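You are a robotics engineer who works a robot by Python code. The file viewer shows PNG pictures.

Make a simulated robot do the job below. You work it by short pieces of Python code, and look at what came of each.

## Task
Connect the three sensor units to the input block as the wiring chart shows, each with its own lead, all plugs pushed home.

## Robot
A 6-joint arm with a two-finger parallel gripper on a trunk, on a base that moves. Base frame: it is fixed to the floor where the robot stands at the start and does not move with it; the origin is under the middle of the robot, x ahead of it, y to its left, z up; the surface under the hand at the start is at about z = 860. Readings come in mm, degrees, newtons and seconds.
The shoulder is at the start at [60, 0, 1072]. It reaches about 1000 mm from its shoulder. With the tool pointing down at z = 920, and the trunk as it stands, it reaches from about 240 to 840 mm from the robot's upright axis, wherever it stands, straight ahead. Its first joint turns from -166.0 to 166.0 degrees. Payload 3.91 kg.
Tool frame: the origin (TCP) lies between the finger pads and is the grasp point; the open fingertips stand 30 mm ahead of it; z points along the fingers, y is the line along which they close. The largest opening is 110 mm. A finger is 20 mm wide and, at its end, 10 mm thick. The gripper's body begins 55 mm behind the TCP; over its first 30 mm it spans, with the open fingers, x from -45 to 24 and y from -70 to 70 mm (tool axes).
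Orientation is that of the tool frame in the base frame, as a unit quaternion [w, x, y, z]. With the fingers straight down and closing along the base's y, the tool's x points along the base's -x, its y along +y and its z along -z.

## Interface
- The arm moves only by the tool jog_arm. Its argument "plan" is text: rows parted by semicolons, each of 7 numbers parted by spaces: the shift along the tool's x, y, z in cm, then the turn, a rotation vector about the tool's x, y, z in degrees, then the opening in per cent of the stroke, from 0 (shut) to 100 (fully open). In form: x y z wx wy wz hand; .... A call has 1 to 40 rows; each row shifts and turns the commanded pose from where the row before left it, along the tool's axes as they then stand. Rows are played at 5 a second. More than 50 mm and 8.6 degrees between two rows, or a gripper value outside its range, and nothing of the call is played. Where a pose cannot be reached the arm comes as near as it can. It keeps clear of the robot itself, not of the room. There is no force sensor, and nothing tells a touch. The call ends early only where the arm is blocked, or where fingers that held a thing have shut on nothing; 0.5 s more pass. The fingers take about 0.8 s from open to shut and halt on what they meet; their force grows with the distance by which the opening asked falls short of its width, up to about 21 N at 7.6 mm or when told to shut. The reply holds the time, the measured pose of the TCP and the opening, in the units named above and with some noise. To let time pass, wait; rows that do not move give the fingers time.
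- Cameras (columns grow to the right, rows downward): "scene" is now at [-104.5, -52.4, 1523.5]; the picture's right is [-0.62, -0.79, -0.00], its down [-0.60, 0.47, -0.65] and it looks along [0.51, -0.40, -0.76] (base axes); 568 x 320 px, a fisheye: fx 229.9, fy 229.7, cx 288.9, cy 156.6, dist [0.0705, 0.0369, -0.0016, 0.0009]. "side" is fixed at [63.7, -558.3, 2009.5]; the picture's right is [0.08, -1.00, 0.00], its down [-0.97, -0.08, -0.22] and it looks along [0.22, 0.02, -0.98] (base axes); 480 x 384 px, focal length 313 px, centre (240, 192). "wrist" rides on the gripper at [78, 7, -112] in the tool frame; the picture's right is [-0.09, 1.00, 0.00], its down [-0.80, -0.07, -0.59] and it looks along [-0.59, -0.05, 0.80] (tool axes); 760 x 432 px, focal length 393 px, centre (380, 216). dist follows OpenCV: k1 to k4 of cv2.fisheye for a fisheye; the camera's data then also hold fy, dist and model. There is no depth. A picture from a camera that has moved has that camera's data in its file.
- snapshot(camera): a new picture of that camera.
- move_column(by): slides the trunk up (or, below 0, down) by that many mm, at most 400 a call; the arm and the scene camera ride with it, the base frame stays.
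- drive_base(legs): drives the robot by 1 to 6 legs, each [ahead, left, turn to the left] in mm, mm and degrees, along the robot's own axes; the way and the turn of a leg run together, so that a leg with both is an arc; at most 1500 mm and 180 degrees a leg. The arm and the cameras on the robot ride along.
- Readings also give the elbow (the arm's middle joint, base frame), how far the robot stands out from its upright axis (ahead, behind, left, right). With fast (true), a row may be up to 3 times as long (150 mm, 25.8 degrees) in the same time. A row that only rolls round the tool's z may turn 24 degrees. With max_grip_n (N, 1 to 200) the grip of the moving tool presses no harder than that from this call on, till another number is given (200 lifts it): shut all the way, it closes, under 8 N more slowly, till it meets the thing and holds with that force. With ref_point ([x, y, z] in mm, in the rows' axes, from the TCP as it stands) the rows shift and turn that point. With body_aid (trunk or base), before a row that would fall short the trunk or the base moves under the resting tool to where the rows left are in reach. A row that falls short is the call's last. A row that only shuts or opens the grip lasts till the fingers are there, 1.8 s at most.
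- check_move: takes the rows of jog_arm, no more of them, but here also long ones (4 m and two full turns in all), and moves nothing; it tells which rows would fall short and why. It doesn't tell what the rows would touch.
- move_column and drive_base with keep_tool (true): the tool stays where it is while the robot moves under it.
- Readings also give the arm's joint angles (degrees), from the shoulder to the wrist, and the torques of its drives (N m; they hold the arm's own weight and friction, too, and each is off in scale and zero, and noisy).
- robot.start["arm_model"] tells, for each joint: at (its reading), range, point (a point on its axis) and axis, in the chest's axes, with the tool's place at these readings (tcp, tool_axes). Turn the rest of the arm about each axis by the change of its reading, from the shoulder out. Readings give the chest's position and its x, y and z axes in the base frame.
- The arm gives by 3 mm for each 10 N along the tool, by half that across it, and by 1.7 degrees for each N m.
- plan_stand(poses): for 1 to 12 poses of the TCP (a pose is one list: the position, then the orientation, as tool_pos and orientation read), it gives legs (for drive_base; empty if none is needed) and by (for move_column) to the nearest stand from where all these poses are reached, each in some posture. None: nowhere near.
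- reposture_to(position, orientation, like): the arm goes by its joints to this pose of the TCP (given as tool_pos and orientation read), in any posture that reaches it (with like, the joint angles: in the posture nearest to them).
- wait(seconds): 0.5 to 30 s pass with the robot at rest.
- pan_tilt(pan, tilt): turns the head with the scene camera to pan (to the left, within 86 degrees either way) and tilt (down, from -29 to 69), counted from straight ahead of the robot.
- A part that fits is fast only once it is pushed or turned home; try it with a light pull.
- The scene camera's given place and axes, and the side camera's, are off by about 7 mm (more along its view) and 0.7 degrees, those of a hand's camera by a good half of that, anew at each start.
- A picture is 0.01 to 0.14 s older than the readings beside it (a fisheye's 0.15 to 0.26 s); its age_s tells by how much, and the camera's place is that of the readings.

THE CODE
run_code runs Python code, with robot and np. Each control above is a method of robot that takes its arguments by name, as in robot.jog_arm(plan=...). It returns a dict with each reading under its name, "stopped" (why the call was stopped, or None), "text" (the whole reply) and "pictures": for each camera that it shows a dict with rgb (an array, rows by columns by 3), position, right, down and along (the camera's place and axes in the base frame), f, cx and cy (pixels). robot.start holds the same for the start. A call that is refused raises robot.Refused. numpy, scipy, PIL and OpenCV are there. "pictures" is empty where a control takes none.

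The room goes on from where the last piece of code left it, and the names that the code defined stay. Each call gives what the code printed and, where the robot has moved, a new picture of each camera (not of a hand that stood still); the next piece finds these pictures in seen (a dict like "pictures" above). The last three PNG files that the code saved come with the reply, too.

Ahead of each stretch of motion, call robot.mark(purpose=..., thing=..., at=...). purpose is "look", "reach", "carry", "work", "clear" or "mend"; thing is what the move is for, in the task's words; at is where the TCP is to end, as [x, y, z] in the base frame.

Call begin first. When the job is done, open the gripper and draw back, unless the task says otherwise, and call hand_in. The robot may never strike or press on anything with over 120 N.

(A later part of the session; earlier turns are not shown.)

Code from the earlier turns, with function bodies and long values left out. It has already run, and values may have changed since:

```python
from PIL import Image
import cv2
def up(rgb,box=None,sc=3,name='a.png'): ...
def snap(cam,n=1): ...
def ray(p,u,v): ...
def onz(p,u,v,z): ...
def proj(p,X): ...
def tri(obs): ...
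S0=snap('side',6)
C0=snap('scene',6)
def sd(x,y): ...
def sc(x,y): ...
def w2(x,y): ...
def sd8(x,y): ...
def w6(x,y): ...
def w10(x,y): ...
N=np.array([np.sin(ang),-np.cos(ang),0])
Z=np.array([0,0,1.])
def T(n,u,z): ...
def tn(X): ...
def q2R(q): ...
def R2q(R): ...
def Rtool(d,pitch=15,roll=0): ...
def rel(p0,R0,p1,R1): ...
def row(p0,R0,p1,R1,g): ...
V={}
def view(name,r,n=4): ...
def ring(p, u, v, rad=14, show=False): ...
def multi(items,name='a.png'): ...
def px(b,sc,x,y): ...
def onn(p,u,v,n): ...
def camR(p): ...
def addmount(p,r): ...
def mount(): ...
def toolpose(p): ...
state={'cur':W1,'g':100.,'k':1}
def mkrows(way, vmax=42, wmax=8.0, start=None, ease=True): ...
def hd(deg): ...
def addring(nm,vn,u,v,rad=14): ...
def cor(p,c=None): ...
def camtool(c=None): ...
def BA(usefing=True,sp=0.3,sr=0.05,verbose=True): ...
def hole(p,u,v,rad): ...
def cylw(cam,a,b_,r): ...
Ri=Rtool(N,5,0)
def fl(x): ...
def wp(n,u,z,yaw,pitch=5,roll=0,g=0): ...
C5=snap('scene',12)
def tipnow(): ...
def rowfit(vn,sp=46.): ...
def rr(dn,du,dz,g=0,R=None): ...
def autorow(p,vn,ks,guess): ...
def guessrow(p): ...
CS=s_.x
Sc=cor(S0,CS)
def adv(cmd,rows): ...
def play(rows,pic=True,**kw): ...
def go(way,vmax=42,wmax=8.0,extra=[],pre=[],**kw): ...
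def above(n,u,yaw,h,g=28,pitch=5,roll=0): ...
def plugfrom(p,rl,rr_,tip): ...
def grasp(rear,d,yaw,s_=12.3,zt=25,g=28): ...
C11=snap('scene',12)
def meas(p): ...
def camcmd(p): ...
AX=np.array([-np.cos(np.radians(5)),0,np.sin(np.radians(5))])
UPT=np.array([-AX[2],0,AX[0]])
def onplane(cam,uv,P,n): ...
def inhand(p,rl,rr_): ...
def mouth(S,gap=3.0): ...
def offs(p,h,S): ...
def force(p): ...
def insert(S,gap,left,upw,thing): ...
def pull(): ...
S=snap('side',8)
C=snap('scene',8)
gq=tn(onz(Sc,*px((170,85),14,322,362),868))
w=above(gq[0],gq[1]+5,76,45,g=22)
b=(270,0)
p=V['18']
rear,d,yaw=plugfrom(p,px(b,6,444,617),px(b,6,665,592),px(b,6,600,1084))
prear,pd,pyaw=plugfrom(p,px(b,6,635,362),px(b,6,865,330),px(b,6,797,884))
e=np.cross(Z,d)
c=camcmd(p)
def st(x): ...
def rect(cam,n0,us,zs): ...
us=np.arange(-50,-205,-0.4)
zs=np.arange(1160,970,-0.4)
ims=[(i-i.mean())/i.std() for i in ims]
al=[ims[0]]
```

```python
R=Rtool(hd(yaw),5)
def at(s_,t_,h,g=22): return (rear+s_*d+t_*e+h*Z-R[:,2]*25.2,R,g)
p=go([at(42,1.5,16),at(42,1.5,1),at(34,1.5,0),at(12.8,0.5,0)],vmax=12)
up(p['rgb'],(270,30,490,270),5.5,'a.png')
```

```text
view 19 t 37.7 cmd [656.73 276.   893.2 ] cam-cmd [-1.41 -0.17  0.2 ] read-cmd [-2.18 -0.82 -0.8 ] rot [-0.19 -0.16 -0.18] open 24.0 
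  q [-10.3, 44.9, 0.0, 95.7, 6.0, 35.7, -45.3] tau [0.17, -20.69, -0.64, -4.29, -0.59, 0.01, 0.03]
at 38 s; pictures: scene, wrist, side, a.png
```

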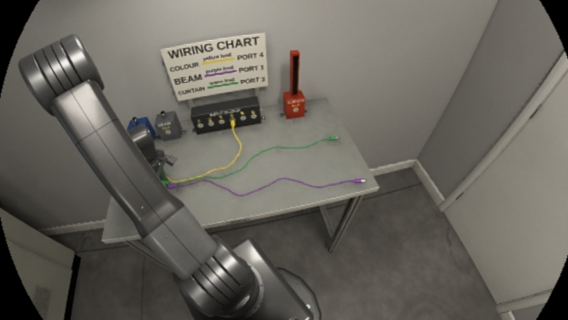

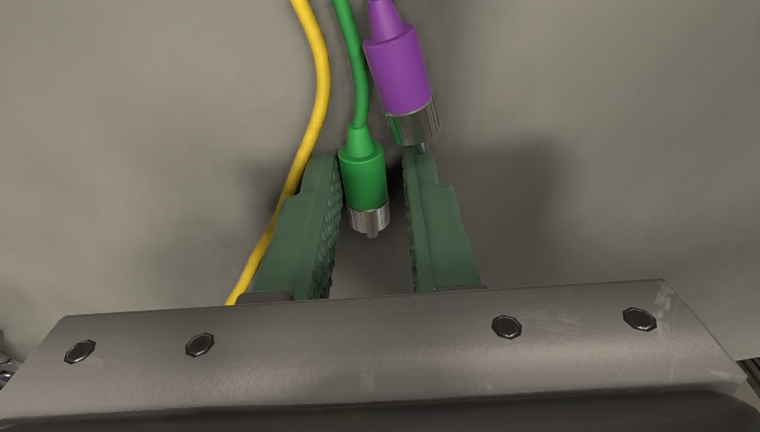

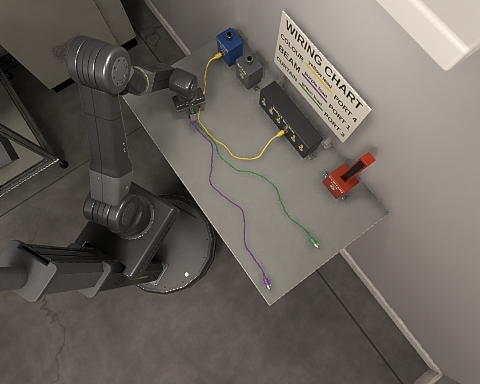

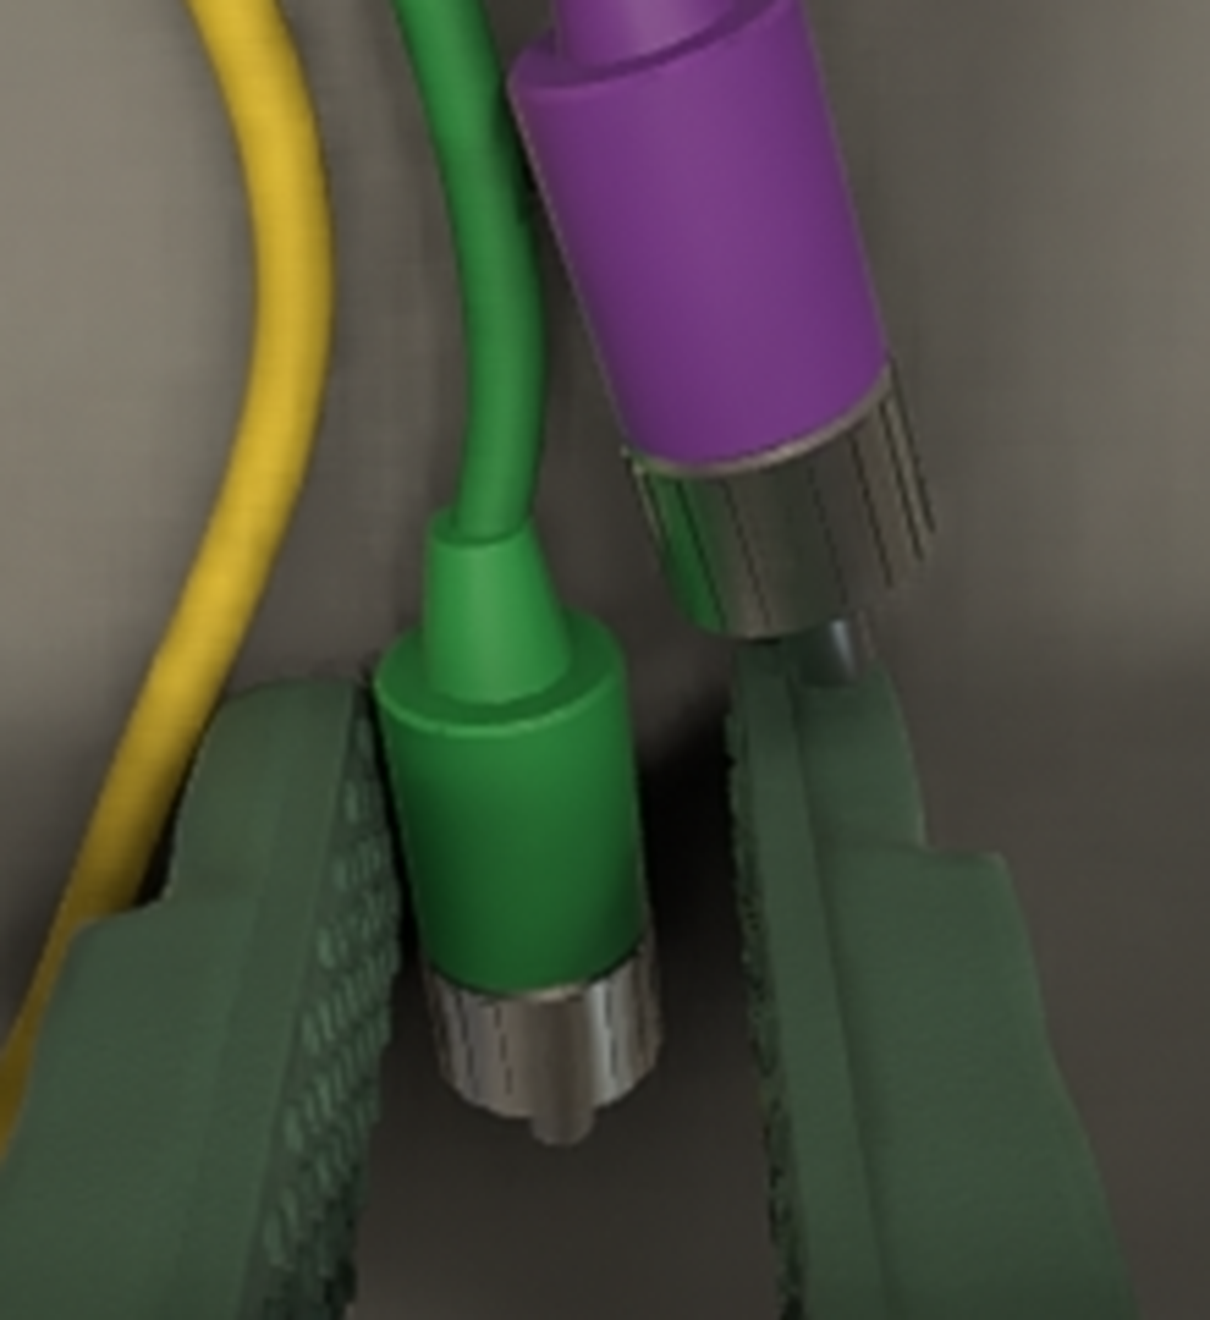

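```python
p=play(['0 -0.15 0 0 0 0 0','0 0 0 0 0 0 0'])
multi([(V['12'],(335,110,415,250),9),(p,(335,110,415,250),9)],'a.png')
```

```text
view 20 t 38.5 cmd [658.18 275.61 893.2 ] cam-cmd [-0.99 -1.56 -0.15] read-cmd [-0.24 -0.31 -1.2 ] rot [-0.19 -0.1  -0.17] open 15.3 
  q [-10.0, 45.0, 0.0, 95.4, 6.0, 35.9, -45.5] tau [0.14, -20.74, -0.53, -4.59, -0.52, 0.03, 0.03]
at 39 s; pictures: scene, wrist, side, a.png
```

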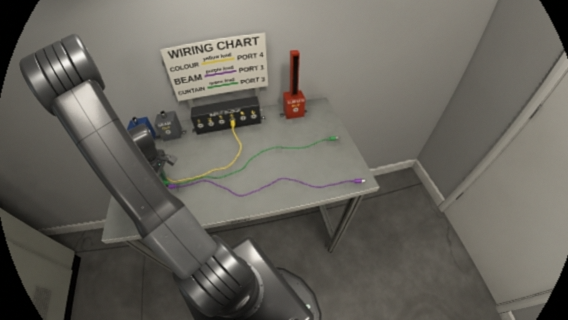

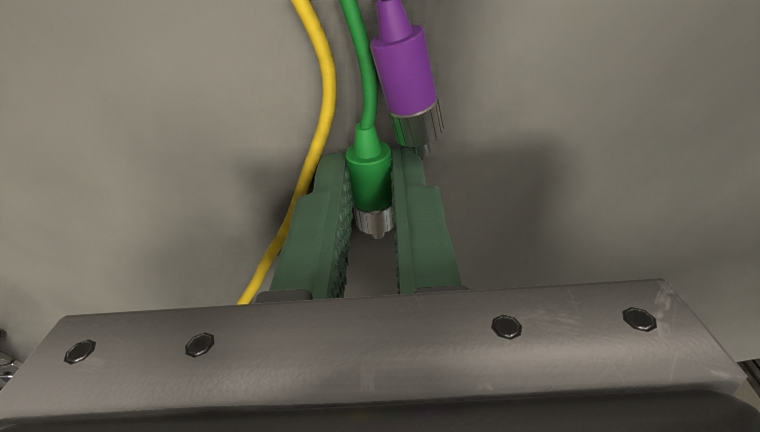

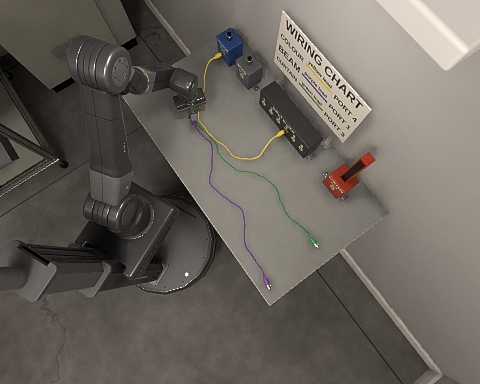

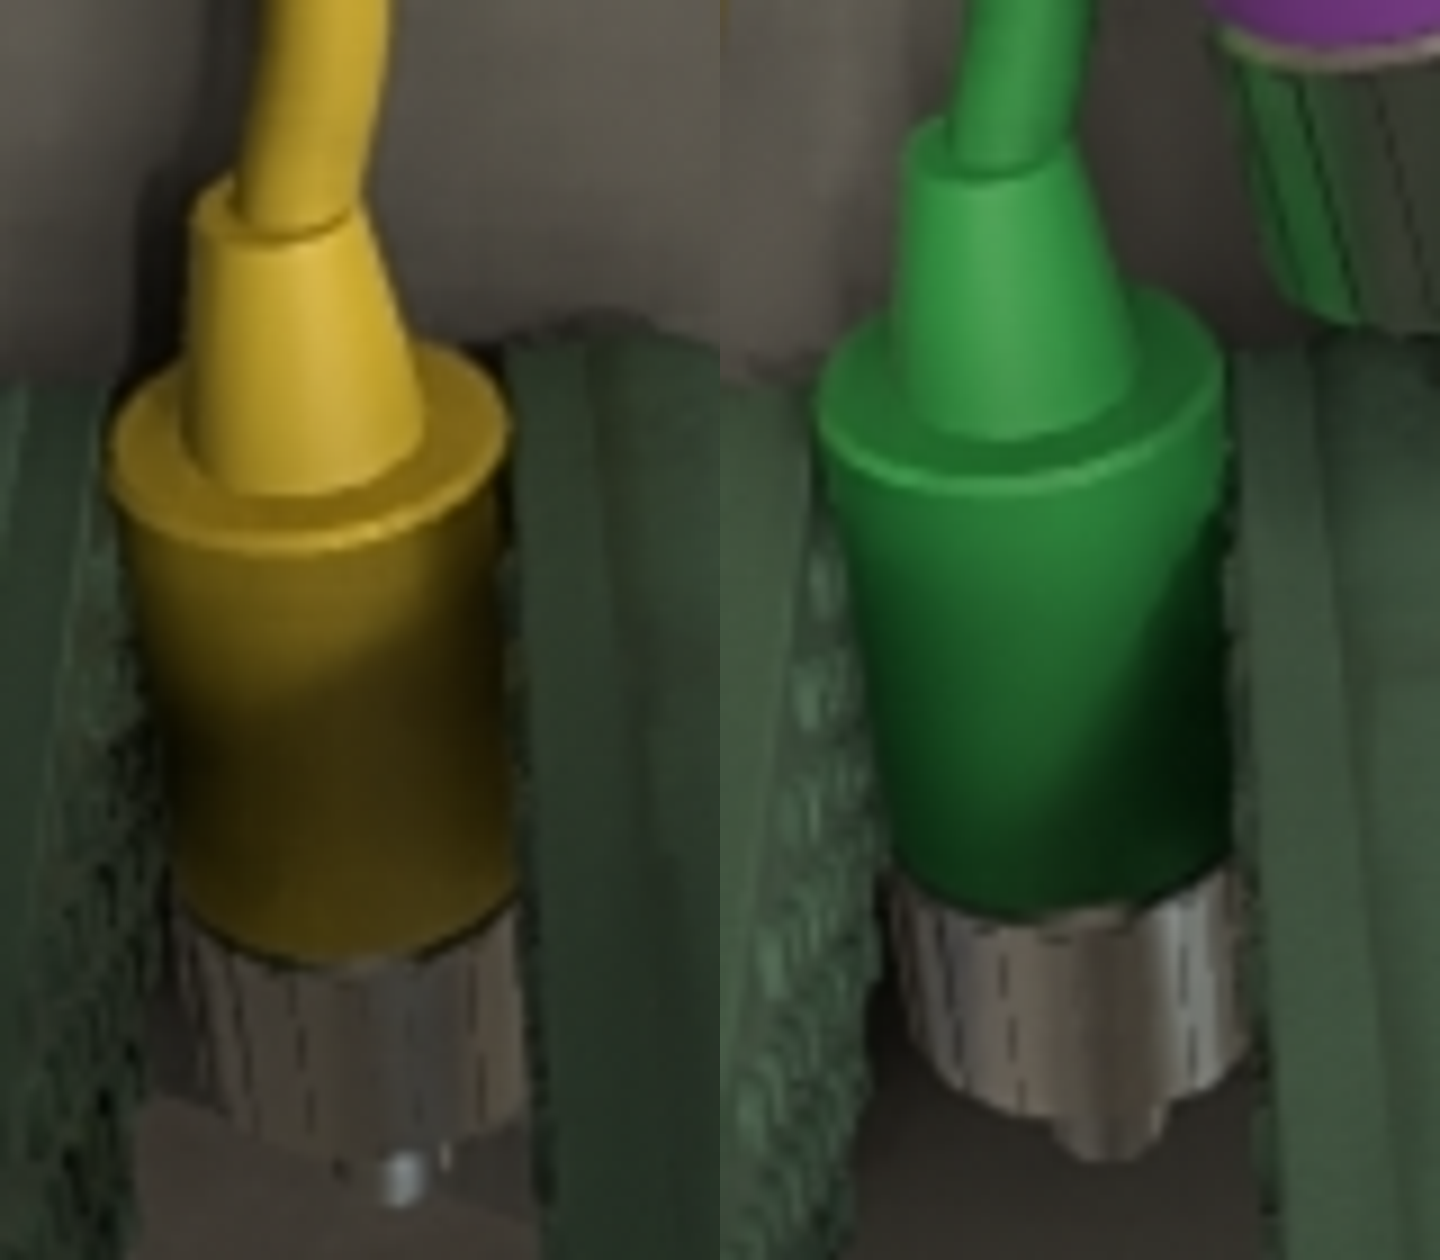

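```python
b=(335,110)
r3=inhand(V['20'],px(b,9,816-720,412),px(b,9,1224-720,362))
TIP=r3+43.3*AX;TIP[1]=0.1;print(TIP,proj(camtool(),TIP),px(b,9,1110-720,1162))
S3=T(890.7,31.5,910.05)
robot.mark(purpose='carry',thing='green lead plug to port 3',at=fl(S3-Ri@TIP))
p=go([wp(662,275,910,73),wp(735,200,975,48),wp(785,100,968,16),wp(815,37,925,1),(S3-20*N+3*Z-Ri@TIP,Ri,0)],vmax=34,wmax=8)
f=autorow(p,str(state['k']),[1,2,3,5,6],guessrow(p));x=f[3]-TIP;print('gap',x@AX,'left',x[1],'up',x@UPT)
multi([(V['20'],(335,110,415,290),7),(p,(335,110,415,290),7)],'b.png')
S=snap('side',4);up(S['rgb'],(170,20,400,310),4,'c.png')
```

```text
z0 24.321837008307345 rear [12.35  0.37 23.24] by width [11.95  0.31 24.04]
[-30.79   0.1   27.02] [377.88 238.66] [378.33 239.11]
view 21 t 42.5 cmd [837.68  31.4  937.28] cam-cmd [-0.8   1.75 -0.82] read-cmd [-1.07  0.28 -0.68] rot [ 0.02  0.12 -0.07] open 15.3 
  q [19.8, 50.7, 0.0, 73.0, -0.5, 51.4, 4.7] tau [-0.07, -25.03, -0.53, -6.61, -0.8, -0.07, 0.03]
rowfit 21 [-52.27 -47.58  30.9 ] yaw,roll deg [-0.13  0.04] res 0.023758273895055027
gap 21.851530766887603 left -1.6821793374760419 up -2.012436909728233
at 43 s; pictures: scene, wrist, side, b.png, c.png
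```

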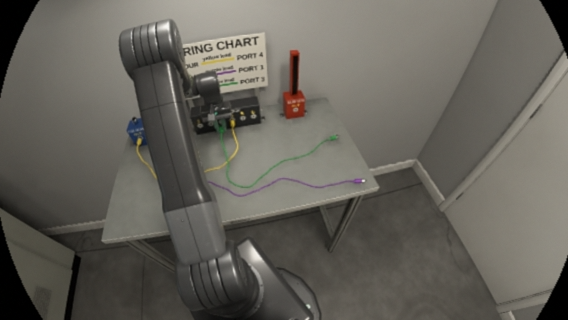

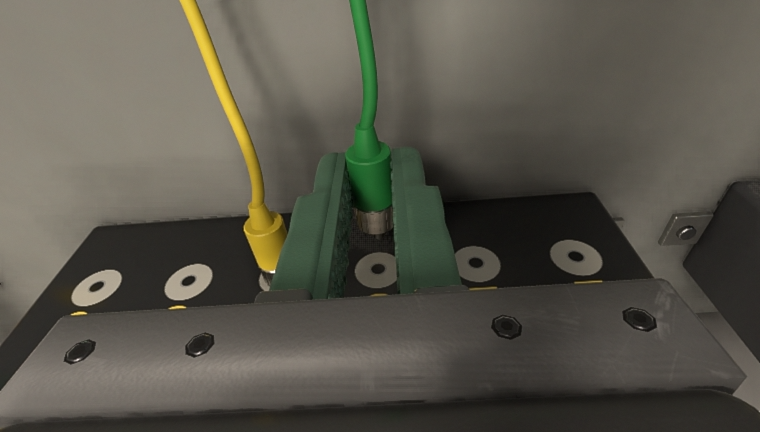

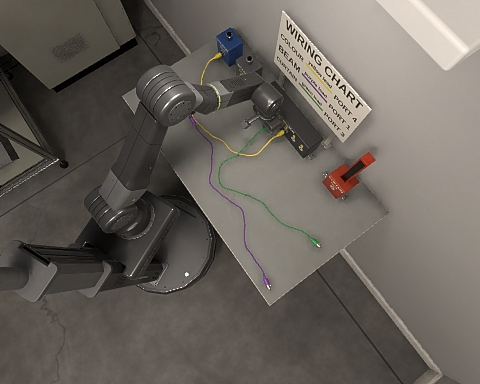

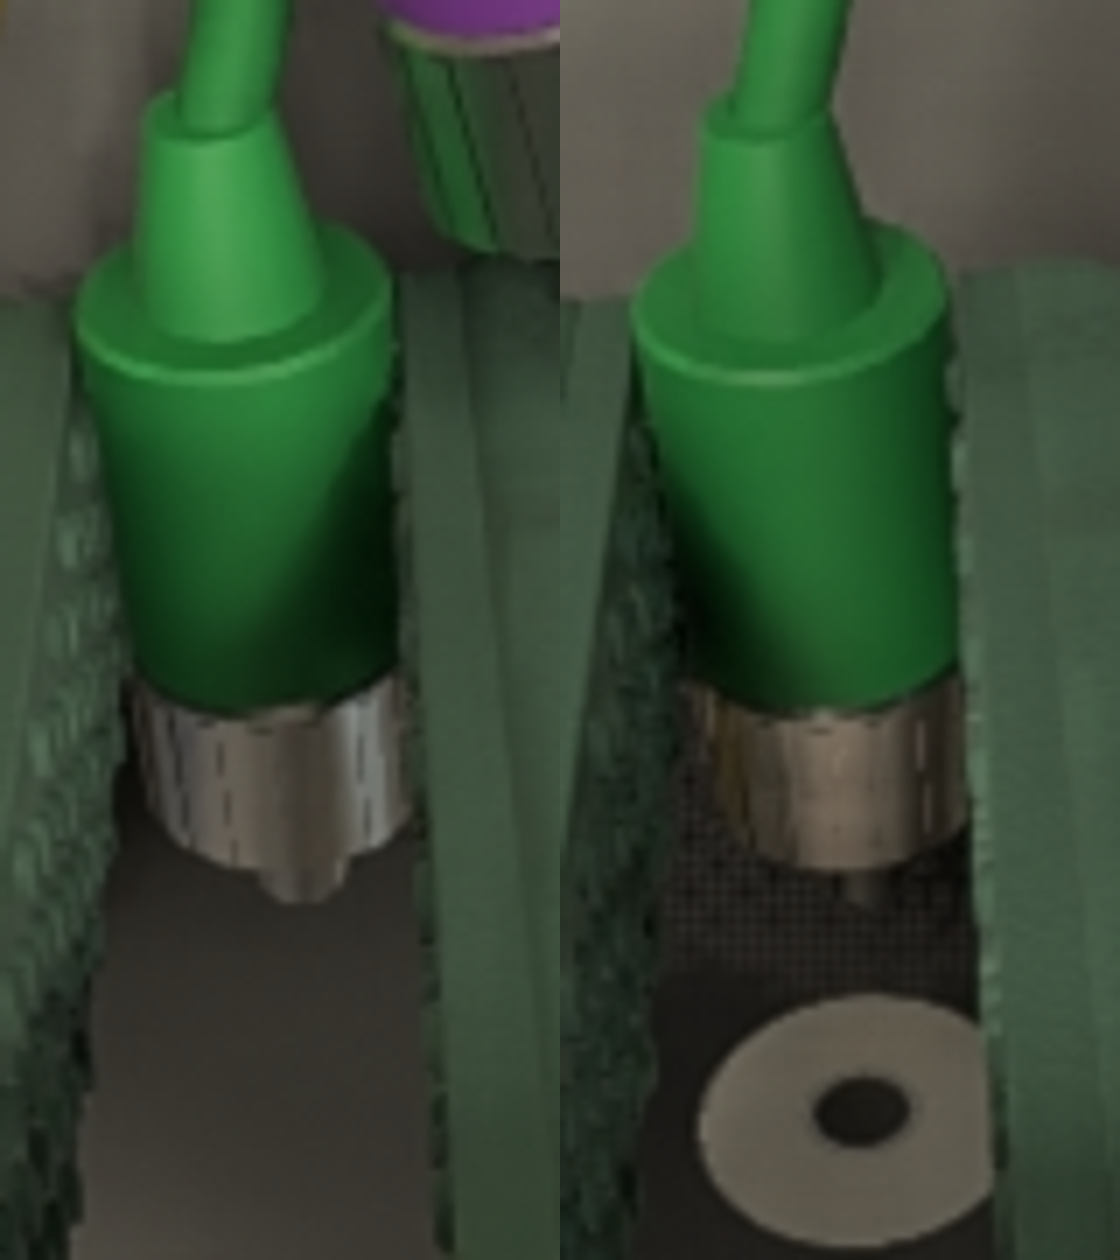

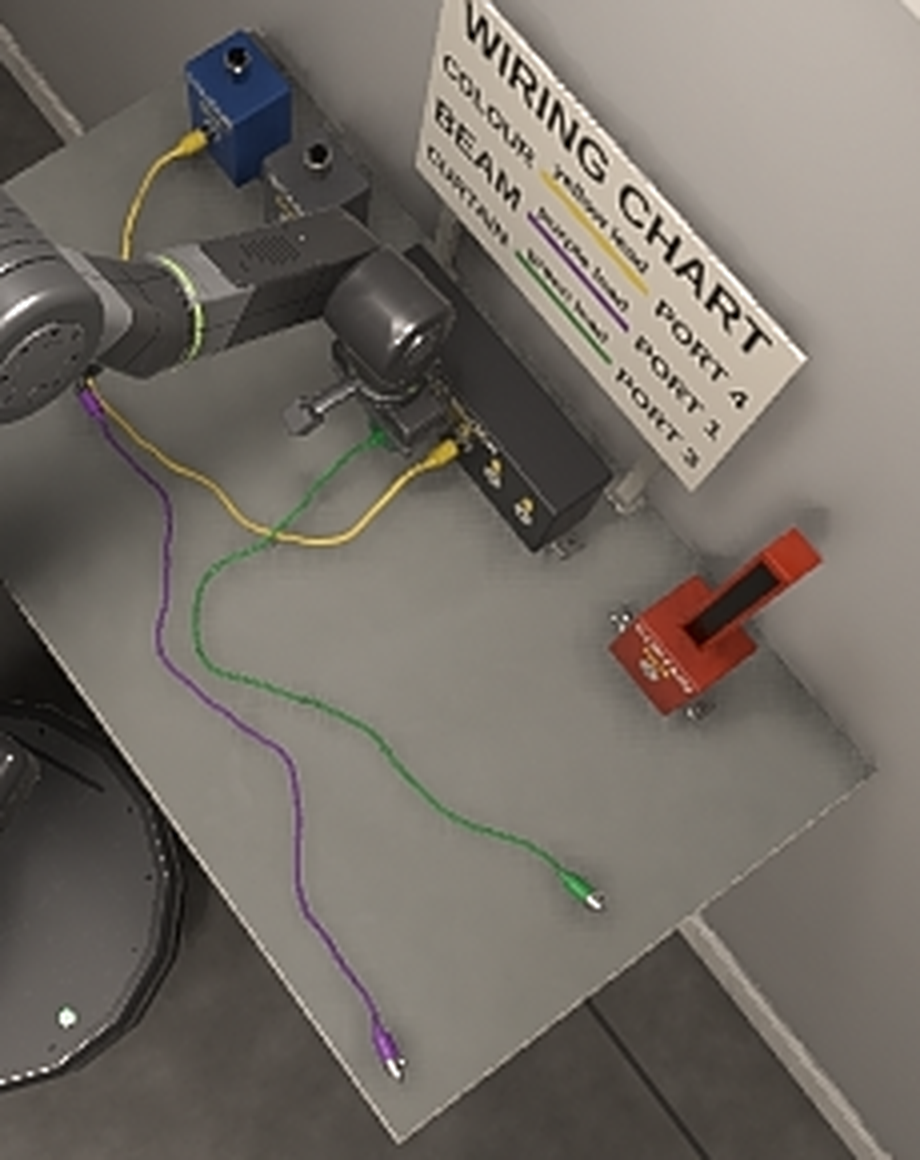

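```python
def tomouth(gap,left,upw):
    g_=gap-3;return play([rr(g_*.35,left*.6,upw*.6),rr(g_*.4,left*.4,upw*.4),rr(g_*.25,0,0)])
p=tomouth(x@AX,x[1],x@UPT)
f=autorow(p,str(state['k']),[1,2,5,6],guessrow(p));x=f[3]-TIP;print('gap',x@AX,'left',x[1],'up',x@UPT)
pm=p
if abs(x[1])<1.5 and abs(x@UPT)<1.5:
    p=insert(S3,x@AX,x[1],x@UPT,'green lead plug into port 3')
    f=autorow(p,str(state['k']),[1,2,5,6],guessrow(p));x=f[3]-TIP;print('gap',x@AX,'left',x[1],'up',x@UPT)
multi([(pm,(335,110,425,300),7),(p,(335,110,425,300),7)],'a.png')
```

```text
view 22 t 43.5 cmd [856.53  29.72 935.27] cam-cmd [-0.59  1.03 -0.81] read-cmd [-1.33  1.83 -1.07] rot [-0.05  0.17  0.  ] open 15.3 
  q [20.2, 52.8, 0.0, 68.9, -0.4, 53.4, 4.3] tau [-0.09, -25.48, -0.54, -6.61, -0.75, -0.13, 0.02]
rowfit 22 [-33.17 -45.65  27.28] yaw,roll deg [-0.12  0.05] res 0.021927722571916775
gap 2.497746726035412 left 0.25091212641973615 up -0.08532246317541518
view 23 t 44.6 cmd [862.53  29.97 935.18] cam-cmd [-1.81  0.9  -1.05] read-cmd [-0.59  1.6  -0.68] rot [-0.04  0.46 -0.1 ] open 15.3 
  q [20.3, 53.6, 0.0, 67.5, -0.3, 54.4, 4.1] tau [0.66, -25.44, -0.68, -8.23, -0.91, -0.78, -0.02]
force 2.9104466036834022
view 24 t 45.7 cmd [876.53  29.97 935.18] cam-cmd [-7.78  1.8  -1.15] read-cmd [-7.64  1.57 -0.68] rot [-0.14  1.19 -0.04] open 15.3 
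  q [20.4, 54.9, 0.0, 64.6, -0.2, 56.6, 3.9] tau [1.13, -27.8, -0.53, -14.69, -1.67, -4.11, -0.03]
force 17.760643391673636
tip in [10.65  0.32 -0.67]
rowfit 24 [-19.91 -45.36  25.43] yaw,roll deg [-0.13  0.1 ] res 0.011585927940529928
gap -10.855056909875131 left 0.539826672630754 up 0.5574512264328009
at 46 s; pictures: scene, wrist, side, a.png
```

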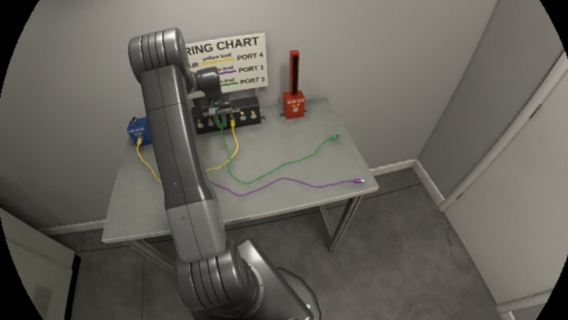

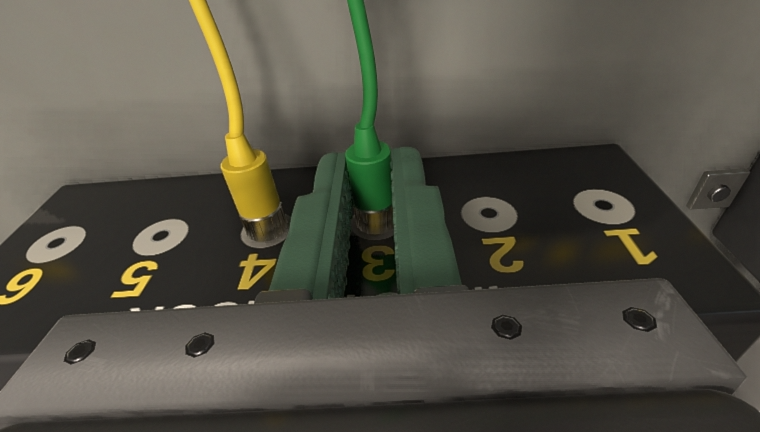

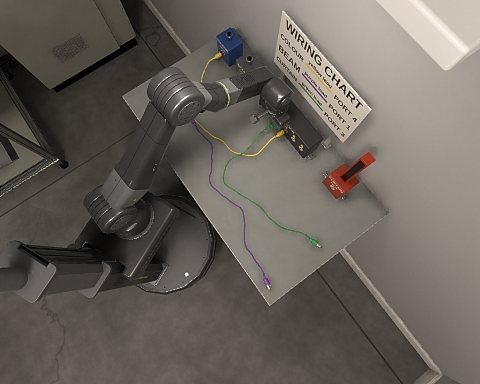

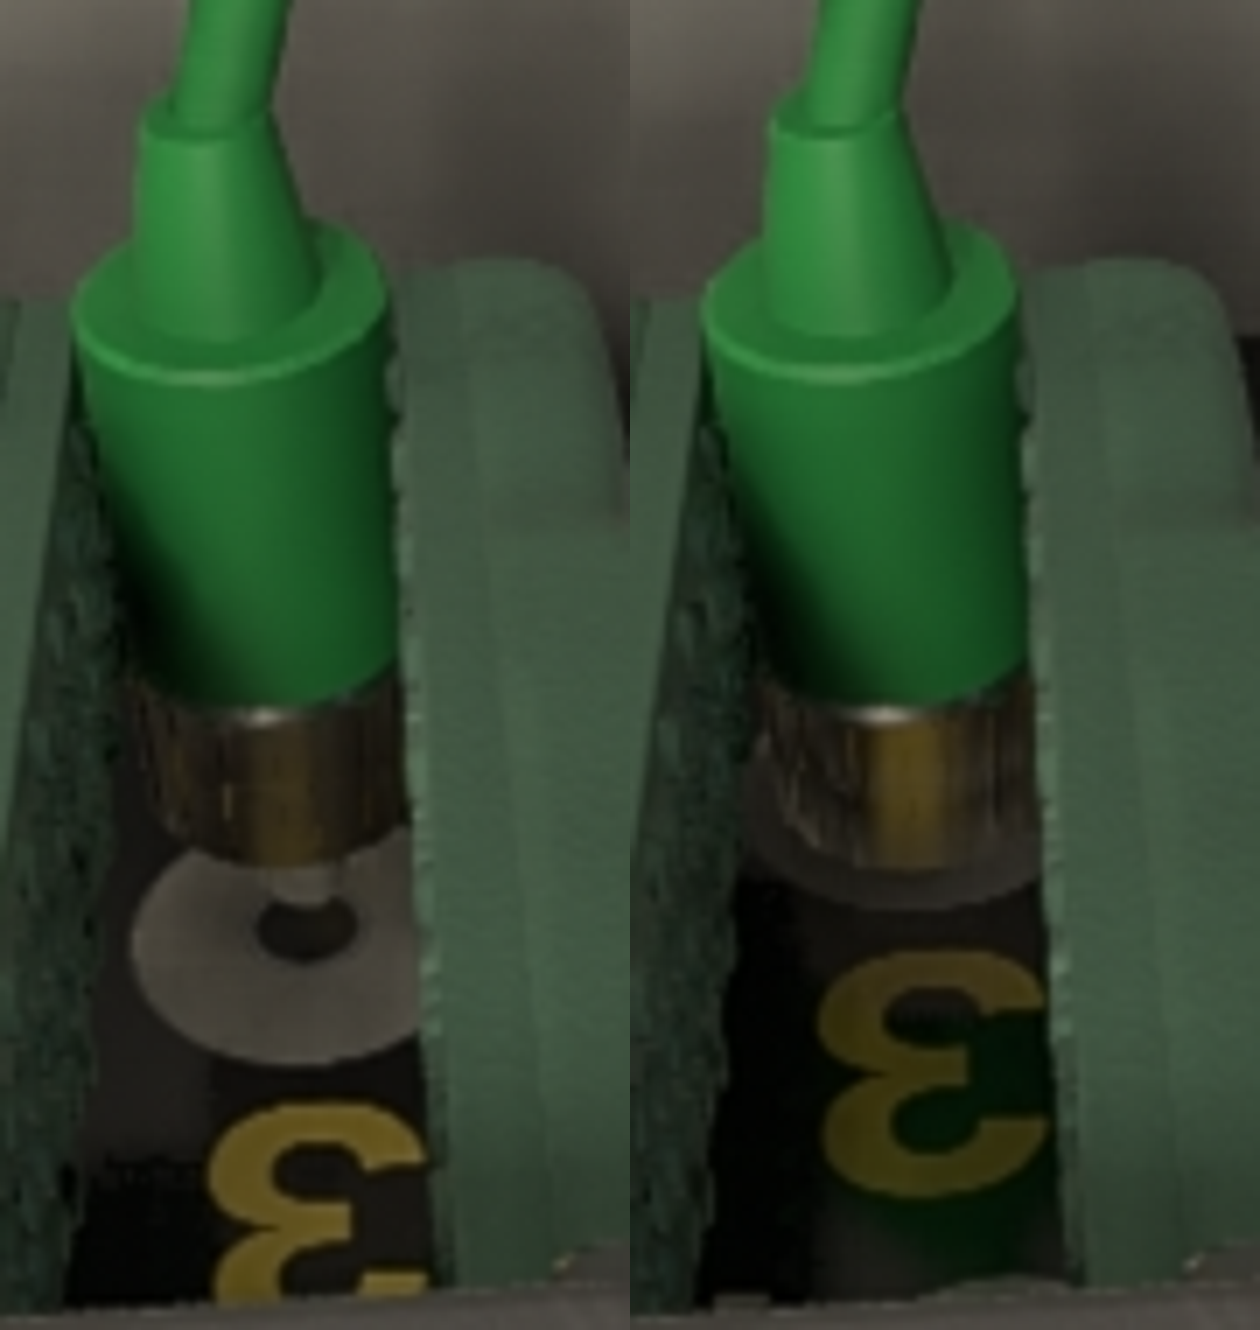

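```python
def pull(tot):
    prev=state['cur'];p=play([rr(-(tot-4.5),0,0),rr(-3,0,0),rr(-1.5,0,0)])
    multi([(prev,(335,110,425,300),7),(p,(335,110,425,300),7)],'a.png');return p
p=pull(8.9)
f=autorow(p,str(state['k']),[1,2,5,6],guessrow(p));x=f[3]-TIP;print('gap',x@AX,'left',x[1],'up',x@UPT)
S=snap('side',8);multi([(S,(290,220,340,265),16)],'b.png')
```

```text
view 25 t 46.6 cmd [867.63  29.97 935.18] cam-cmd [ 0.88  1.14 -1.81] read-cmd [ 0.84  1.54 -1.18] rot [-0.15  0.13 -0.17] open 15.3 
  q [20.3, 54.1, 0.0, 66.2, -0.3, 54.7, 4.0] tau [1.76, -25.82, -0.56, -5.48, -0.94, 0.51, 0.0]
rowfit 25 [-19.83 -45.4   25.36] yaw,roll deg [-0.21  0.11] res 0.006134245107887182
gap -10.874545860299385 left 0.50385626006439 up 0.6164340249837857
at 47 s; pictures: scene, wrist, side, a.png, b.png
```

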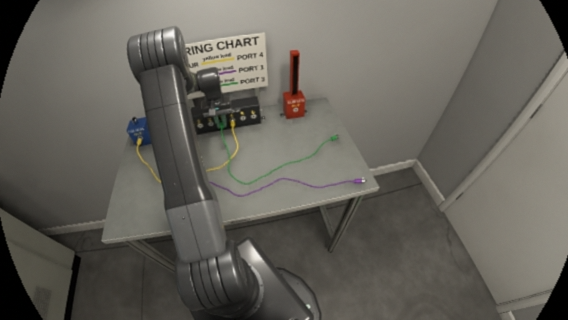

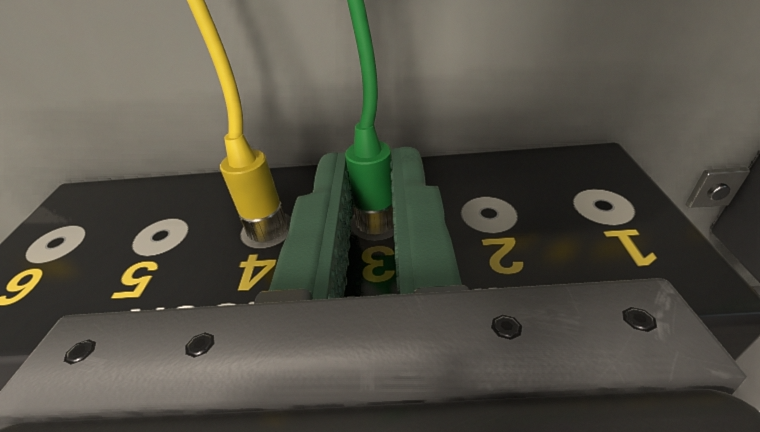

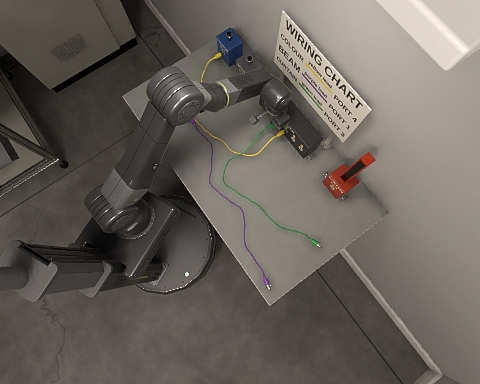

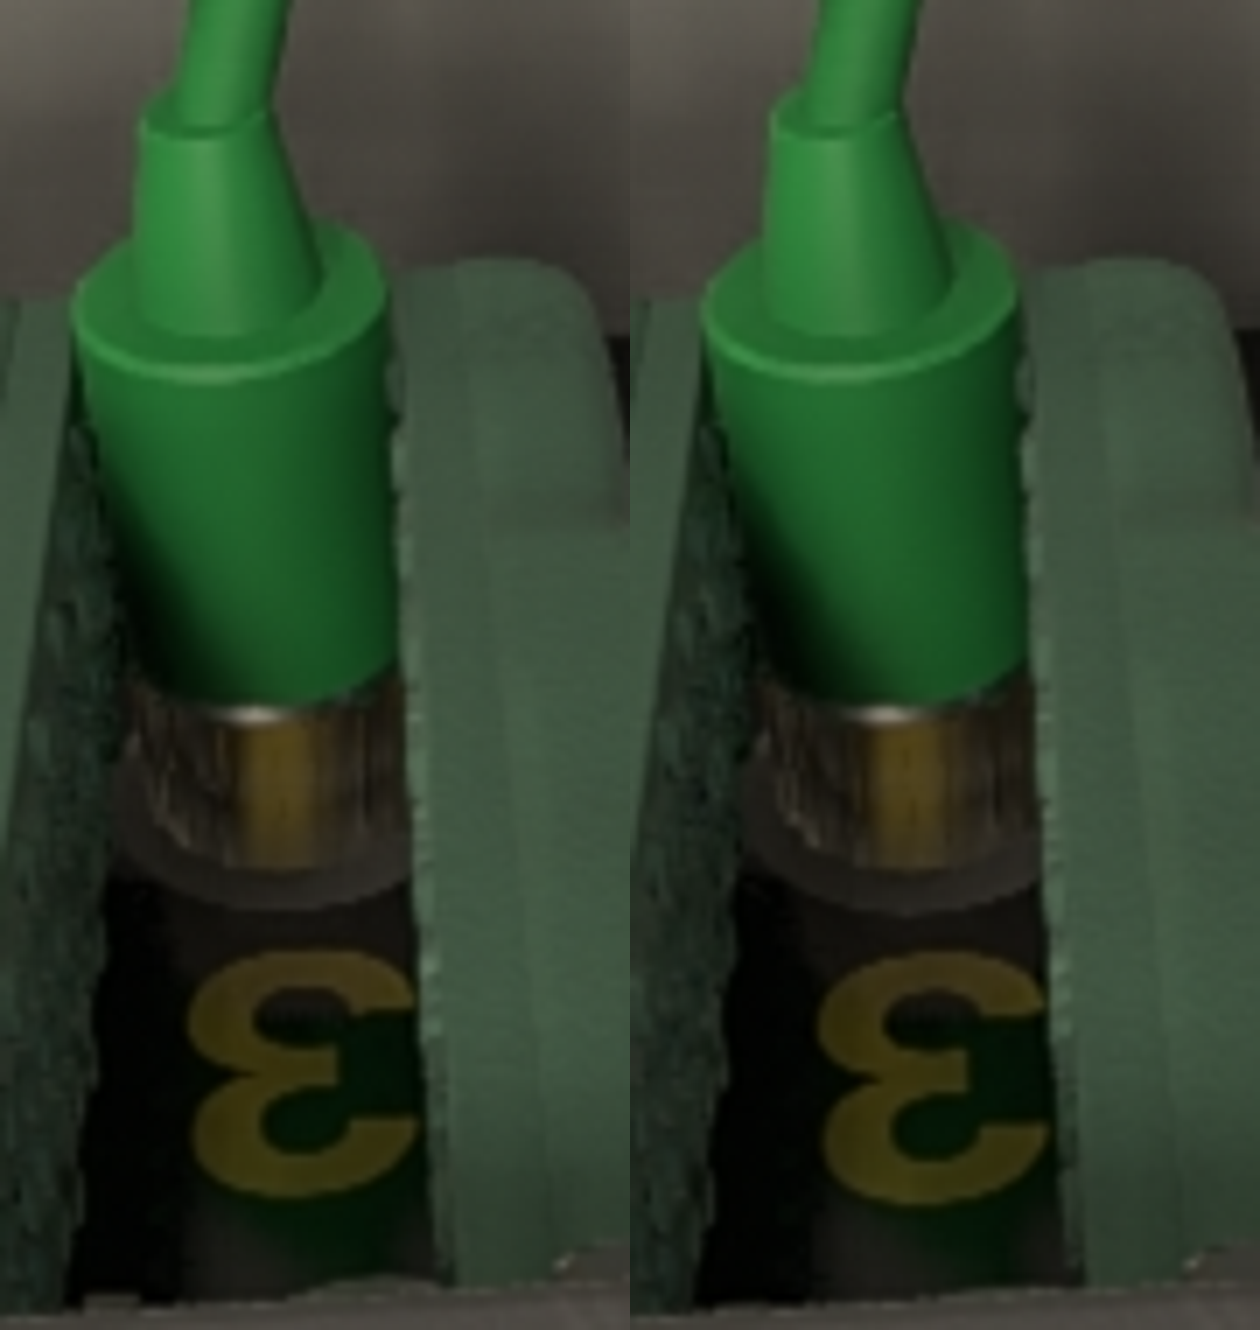

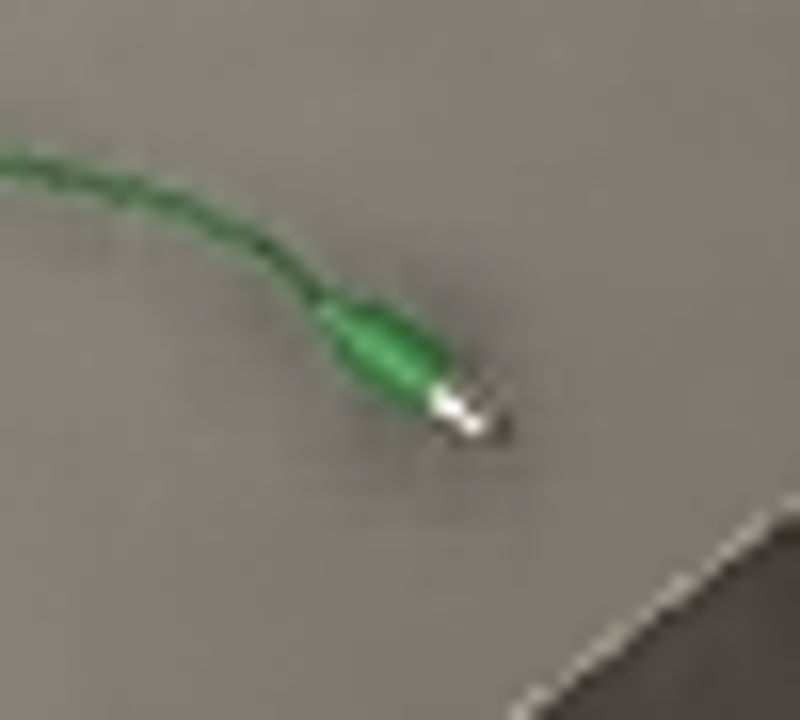

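```python
def sideplug(b,sc_,boot,bar,tip):
    q=[tn(onz(Sc,*px(b,sc_,*x),868)) for x in (boot,bar,tip)];dd=q[2]-q[0];y=np.degrees(np.arctan2(dd[1],dd[0]));print(q[1],y);return q[1],y
gq,y=sideplug((290,220),16,(325,307),(392,358),(500,438))
w=above(gq[0],gq[1],y,45)
robot.mark(purpose='reach',thing='green lead, right plug',at=fl(above(gq[0],gq[1],y,0)[0]))
p=go([wp(862,30,950,0,g=28),wp(810,-90,975,-20,g=28),wp(745,-360,945,y+6,g=28),w],vmax=46,wmax=8.3,pre=[rr(1,0,0,28)])
up(p['rgb'],(300,40,450,220),7,'a.png')
```

```text
[ 724.49 -412.18  868.  ] -73.31767296122788
view 26 t 50.4 cmd [ 722.74 -406.34  937.73] cam-cmd [-1.64  0.67 -1.29] read-cmd [-1.04  1.39 -0.73] rot [ 0.22  0.19 -0.36] open 30.5 
  q [61.3, 58.3, 0.0, 57.4, -3.5, 60.5, 37.6] tau [-0.12, -27.18, -0.61, -7.79, -0.84, 0.05, 0.05]
at 50 s; pictures: scene, wrist, side, a.png
```

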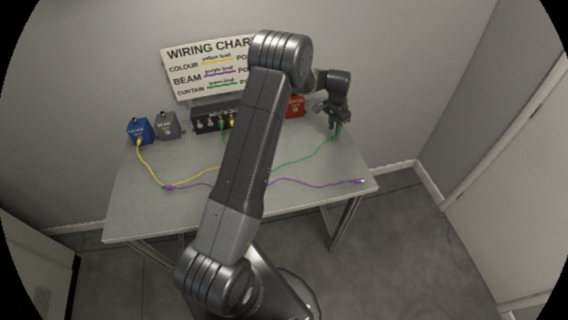

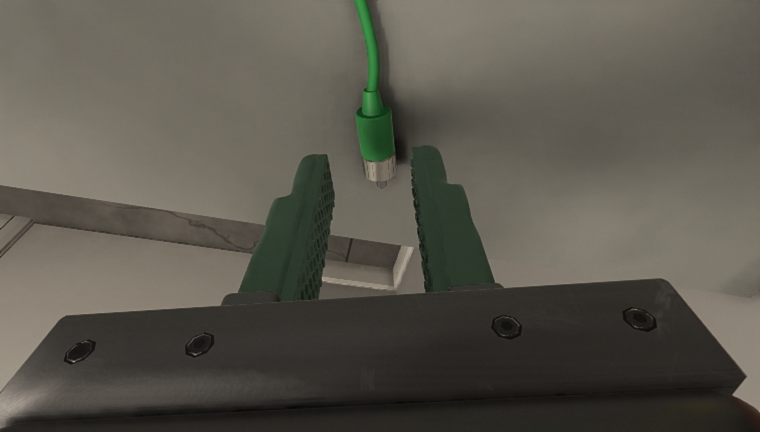

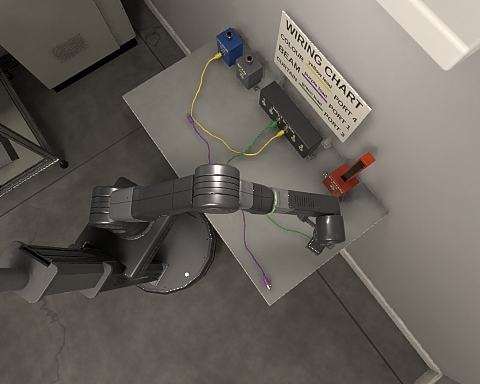

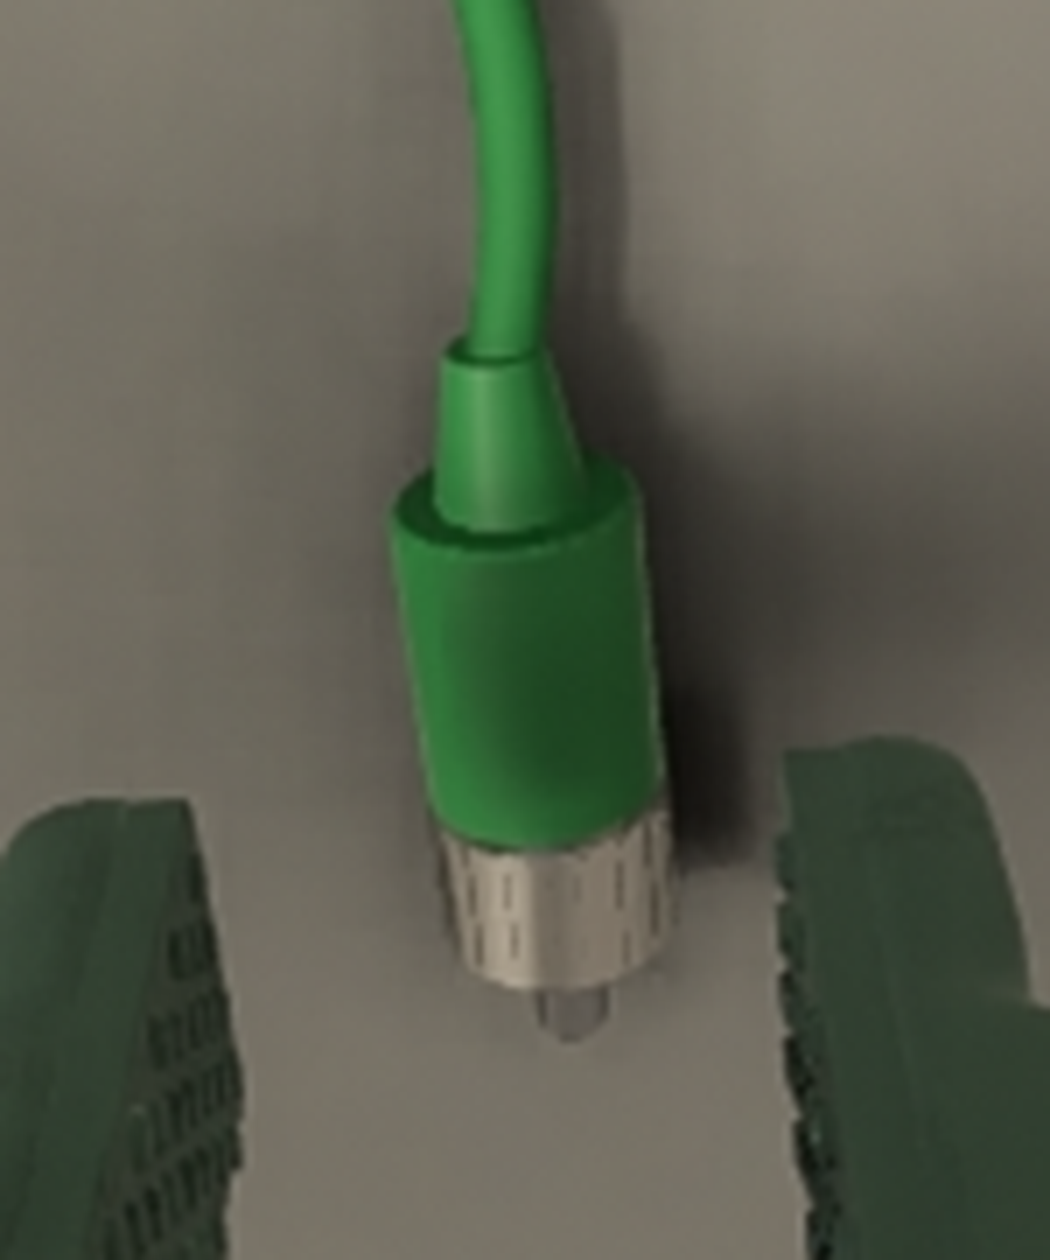

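```python
b=(300,40);p=state['cur']
rear,d,yaw=plugfrom(p,px(b,7,389,516),px(b,7,641,487),px(b,7,573,1043))
assert abs(yaw-y)<8
p=grasp(rear,d,yaw,s_=11.8,zt=25.4)
multi([(V['20'],(335,110,415,250),9),(p,(335,110,415,250),9)],'a.png')
```

```text
rear [ 721.36 -400.33  868.1 ] by width [ 721.43 -400.75  867.23] len 44.134098514225364 yaw -72.65700837801165
view 27 t 52.2 cmd [ 724.22 -409.48  893.4 ] cam-cmd [-0.14  0.19 -0.74] read-cmd [-0.71  0.49 -0.4 ] rot [ 0.15  0.11 -0.04] open 15.4 
  q [61.5, 62.4, 0.0, 57.2, -3.5, 56.5, 37.2] tau [0.16, -28.18, -0.55, -6.95, -0.8, -0.11, 0.04]
at 52 s; pictures: scene, wrist, side, a.png
```

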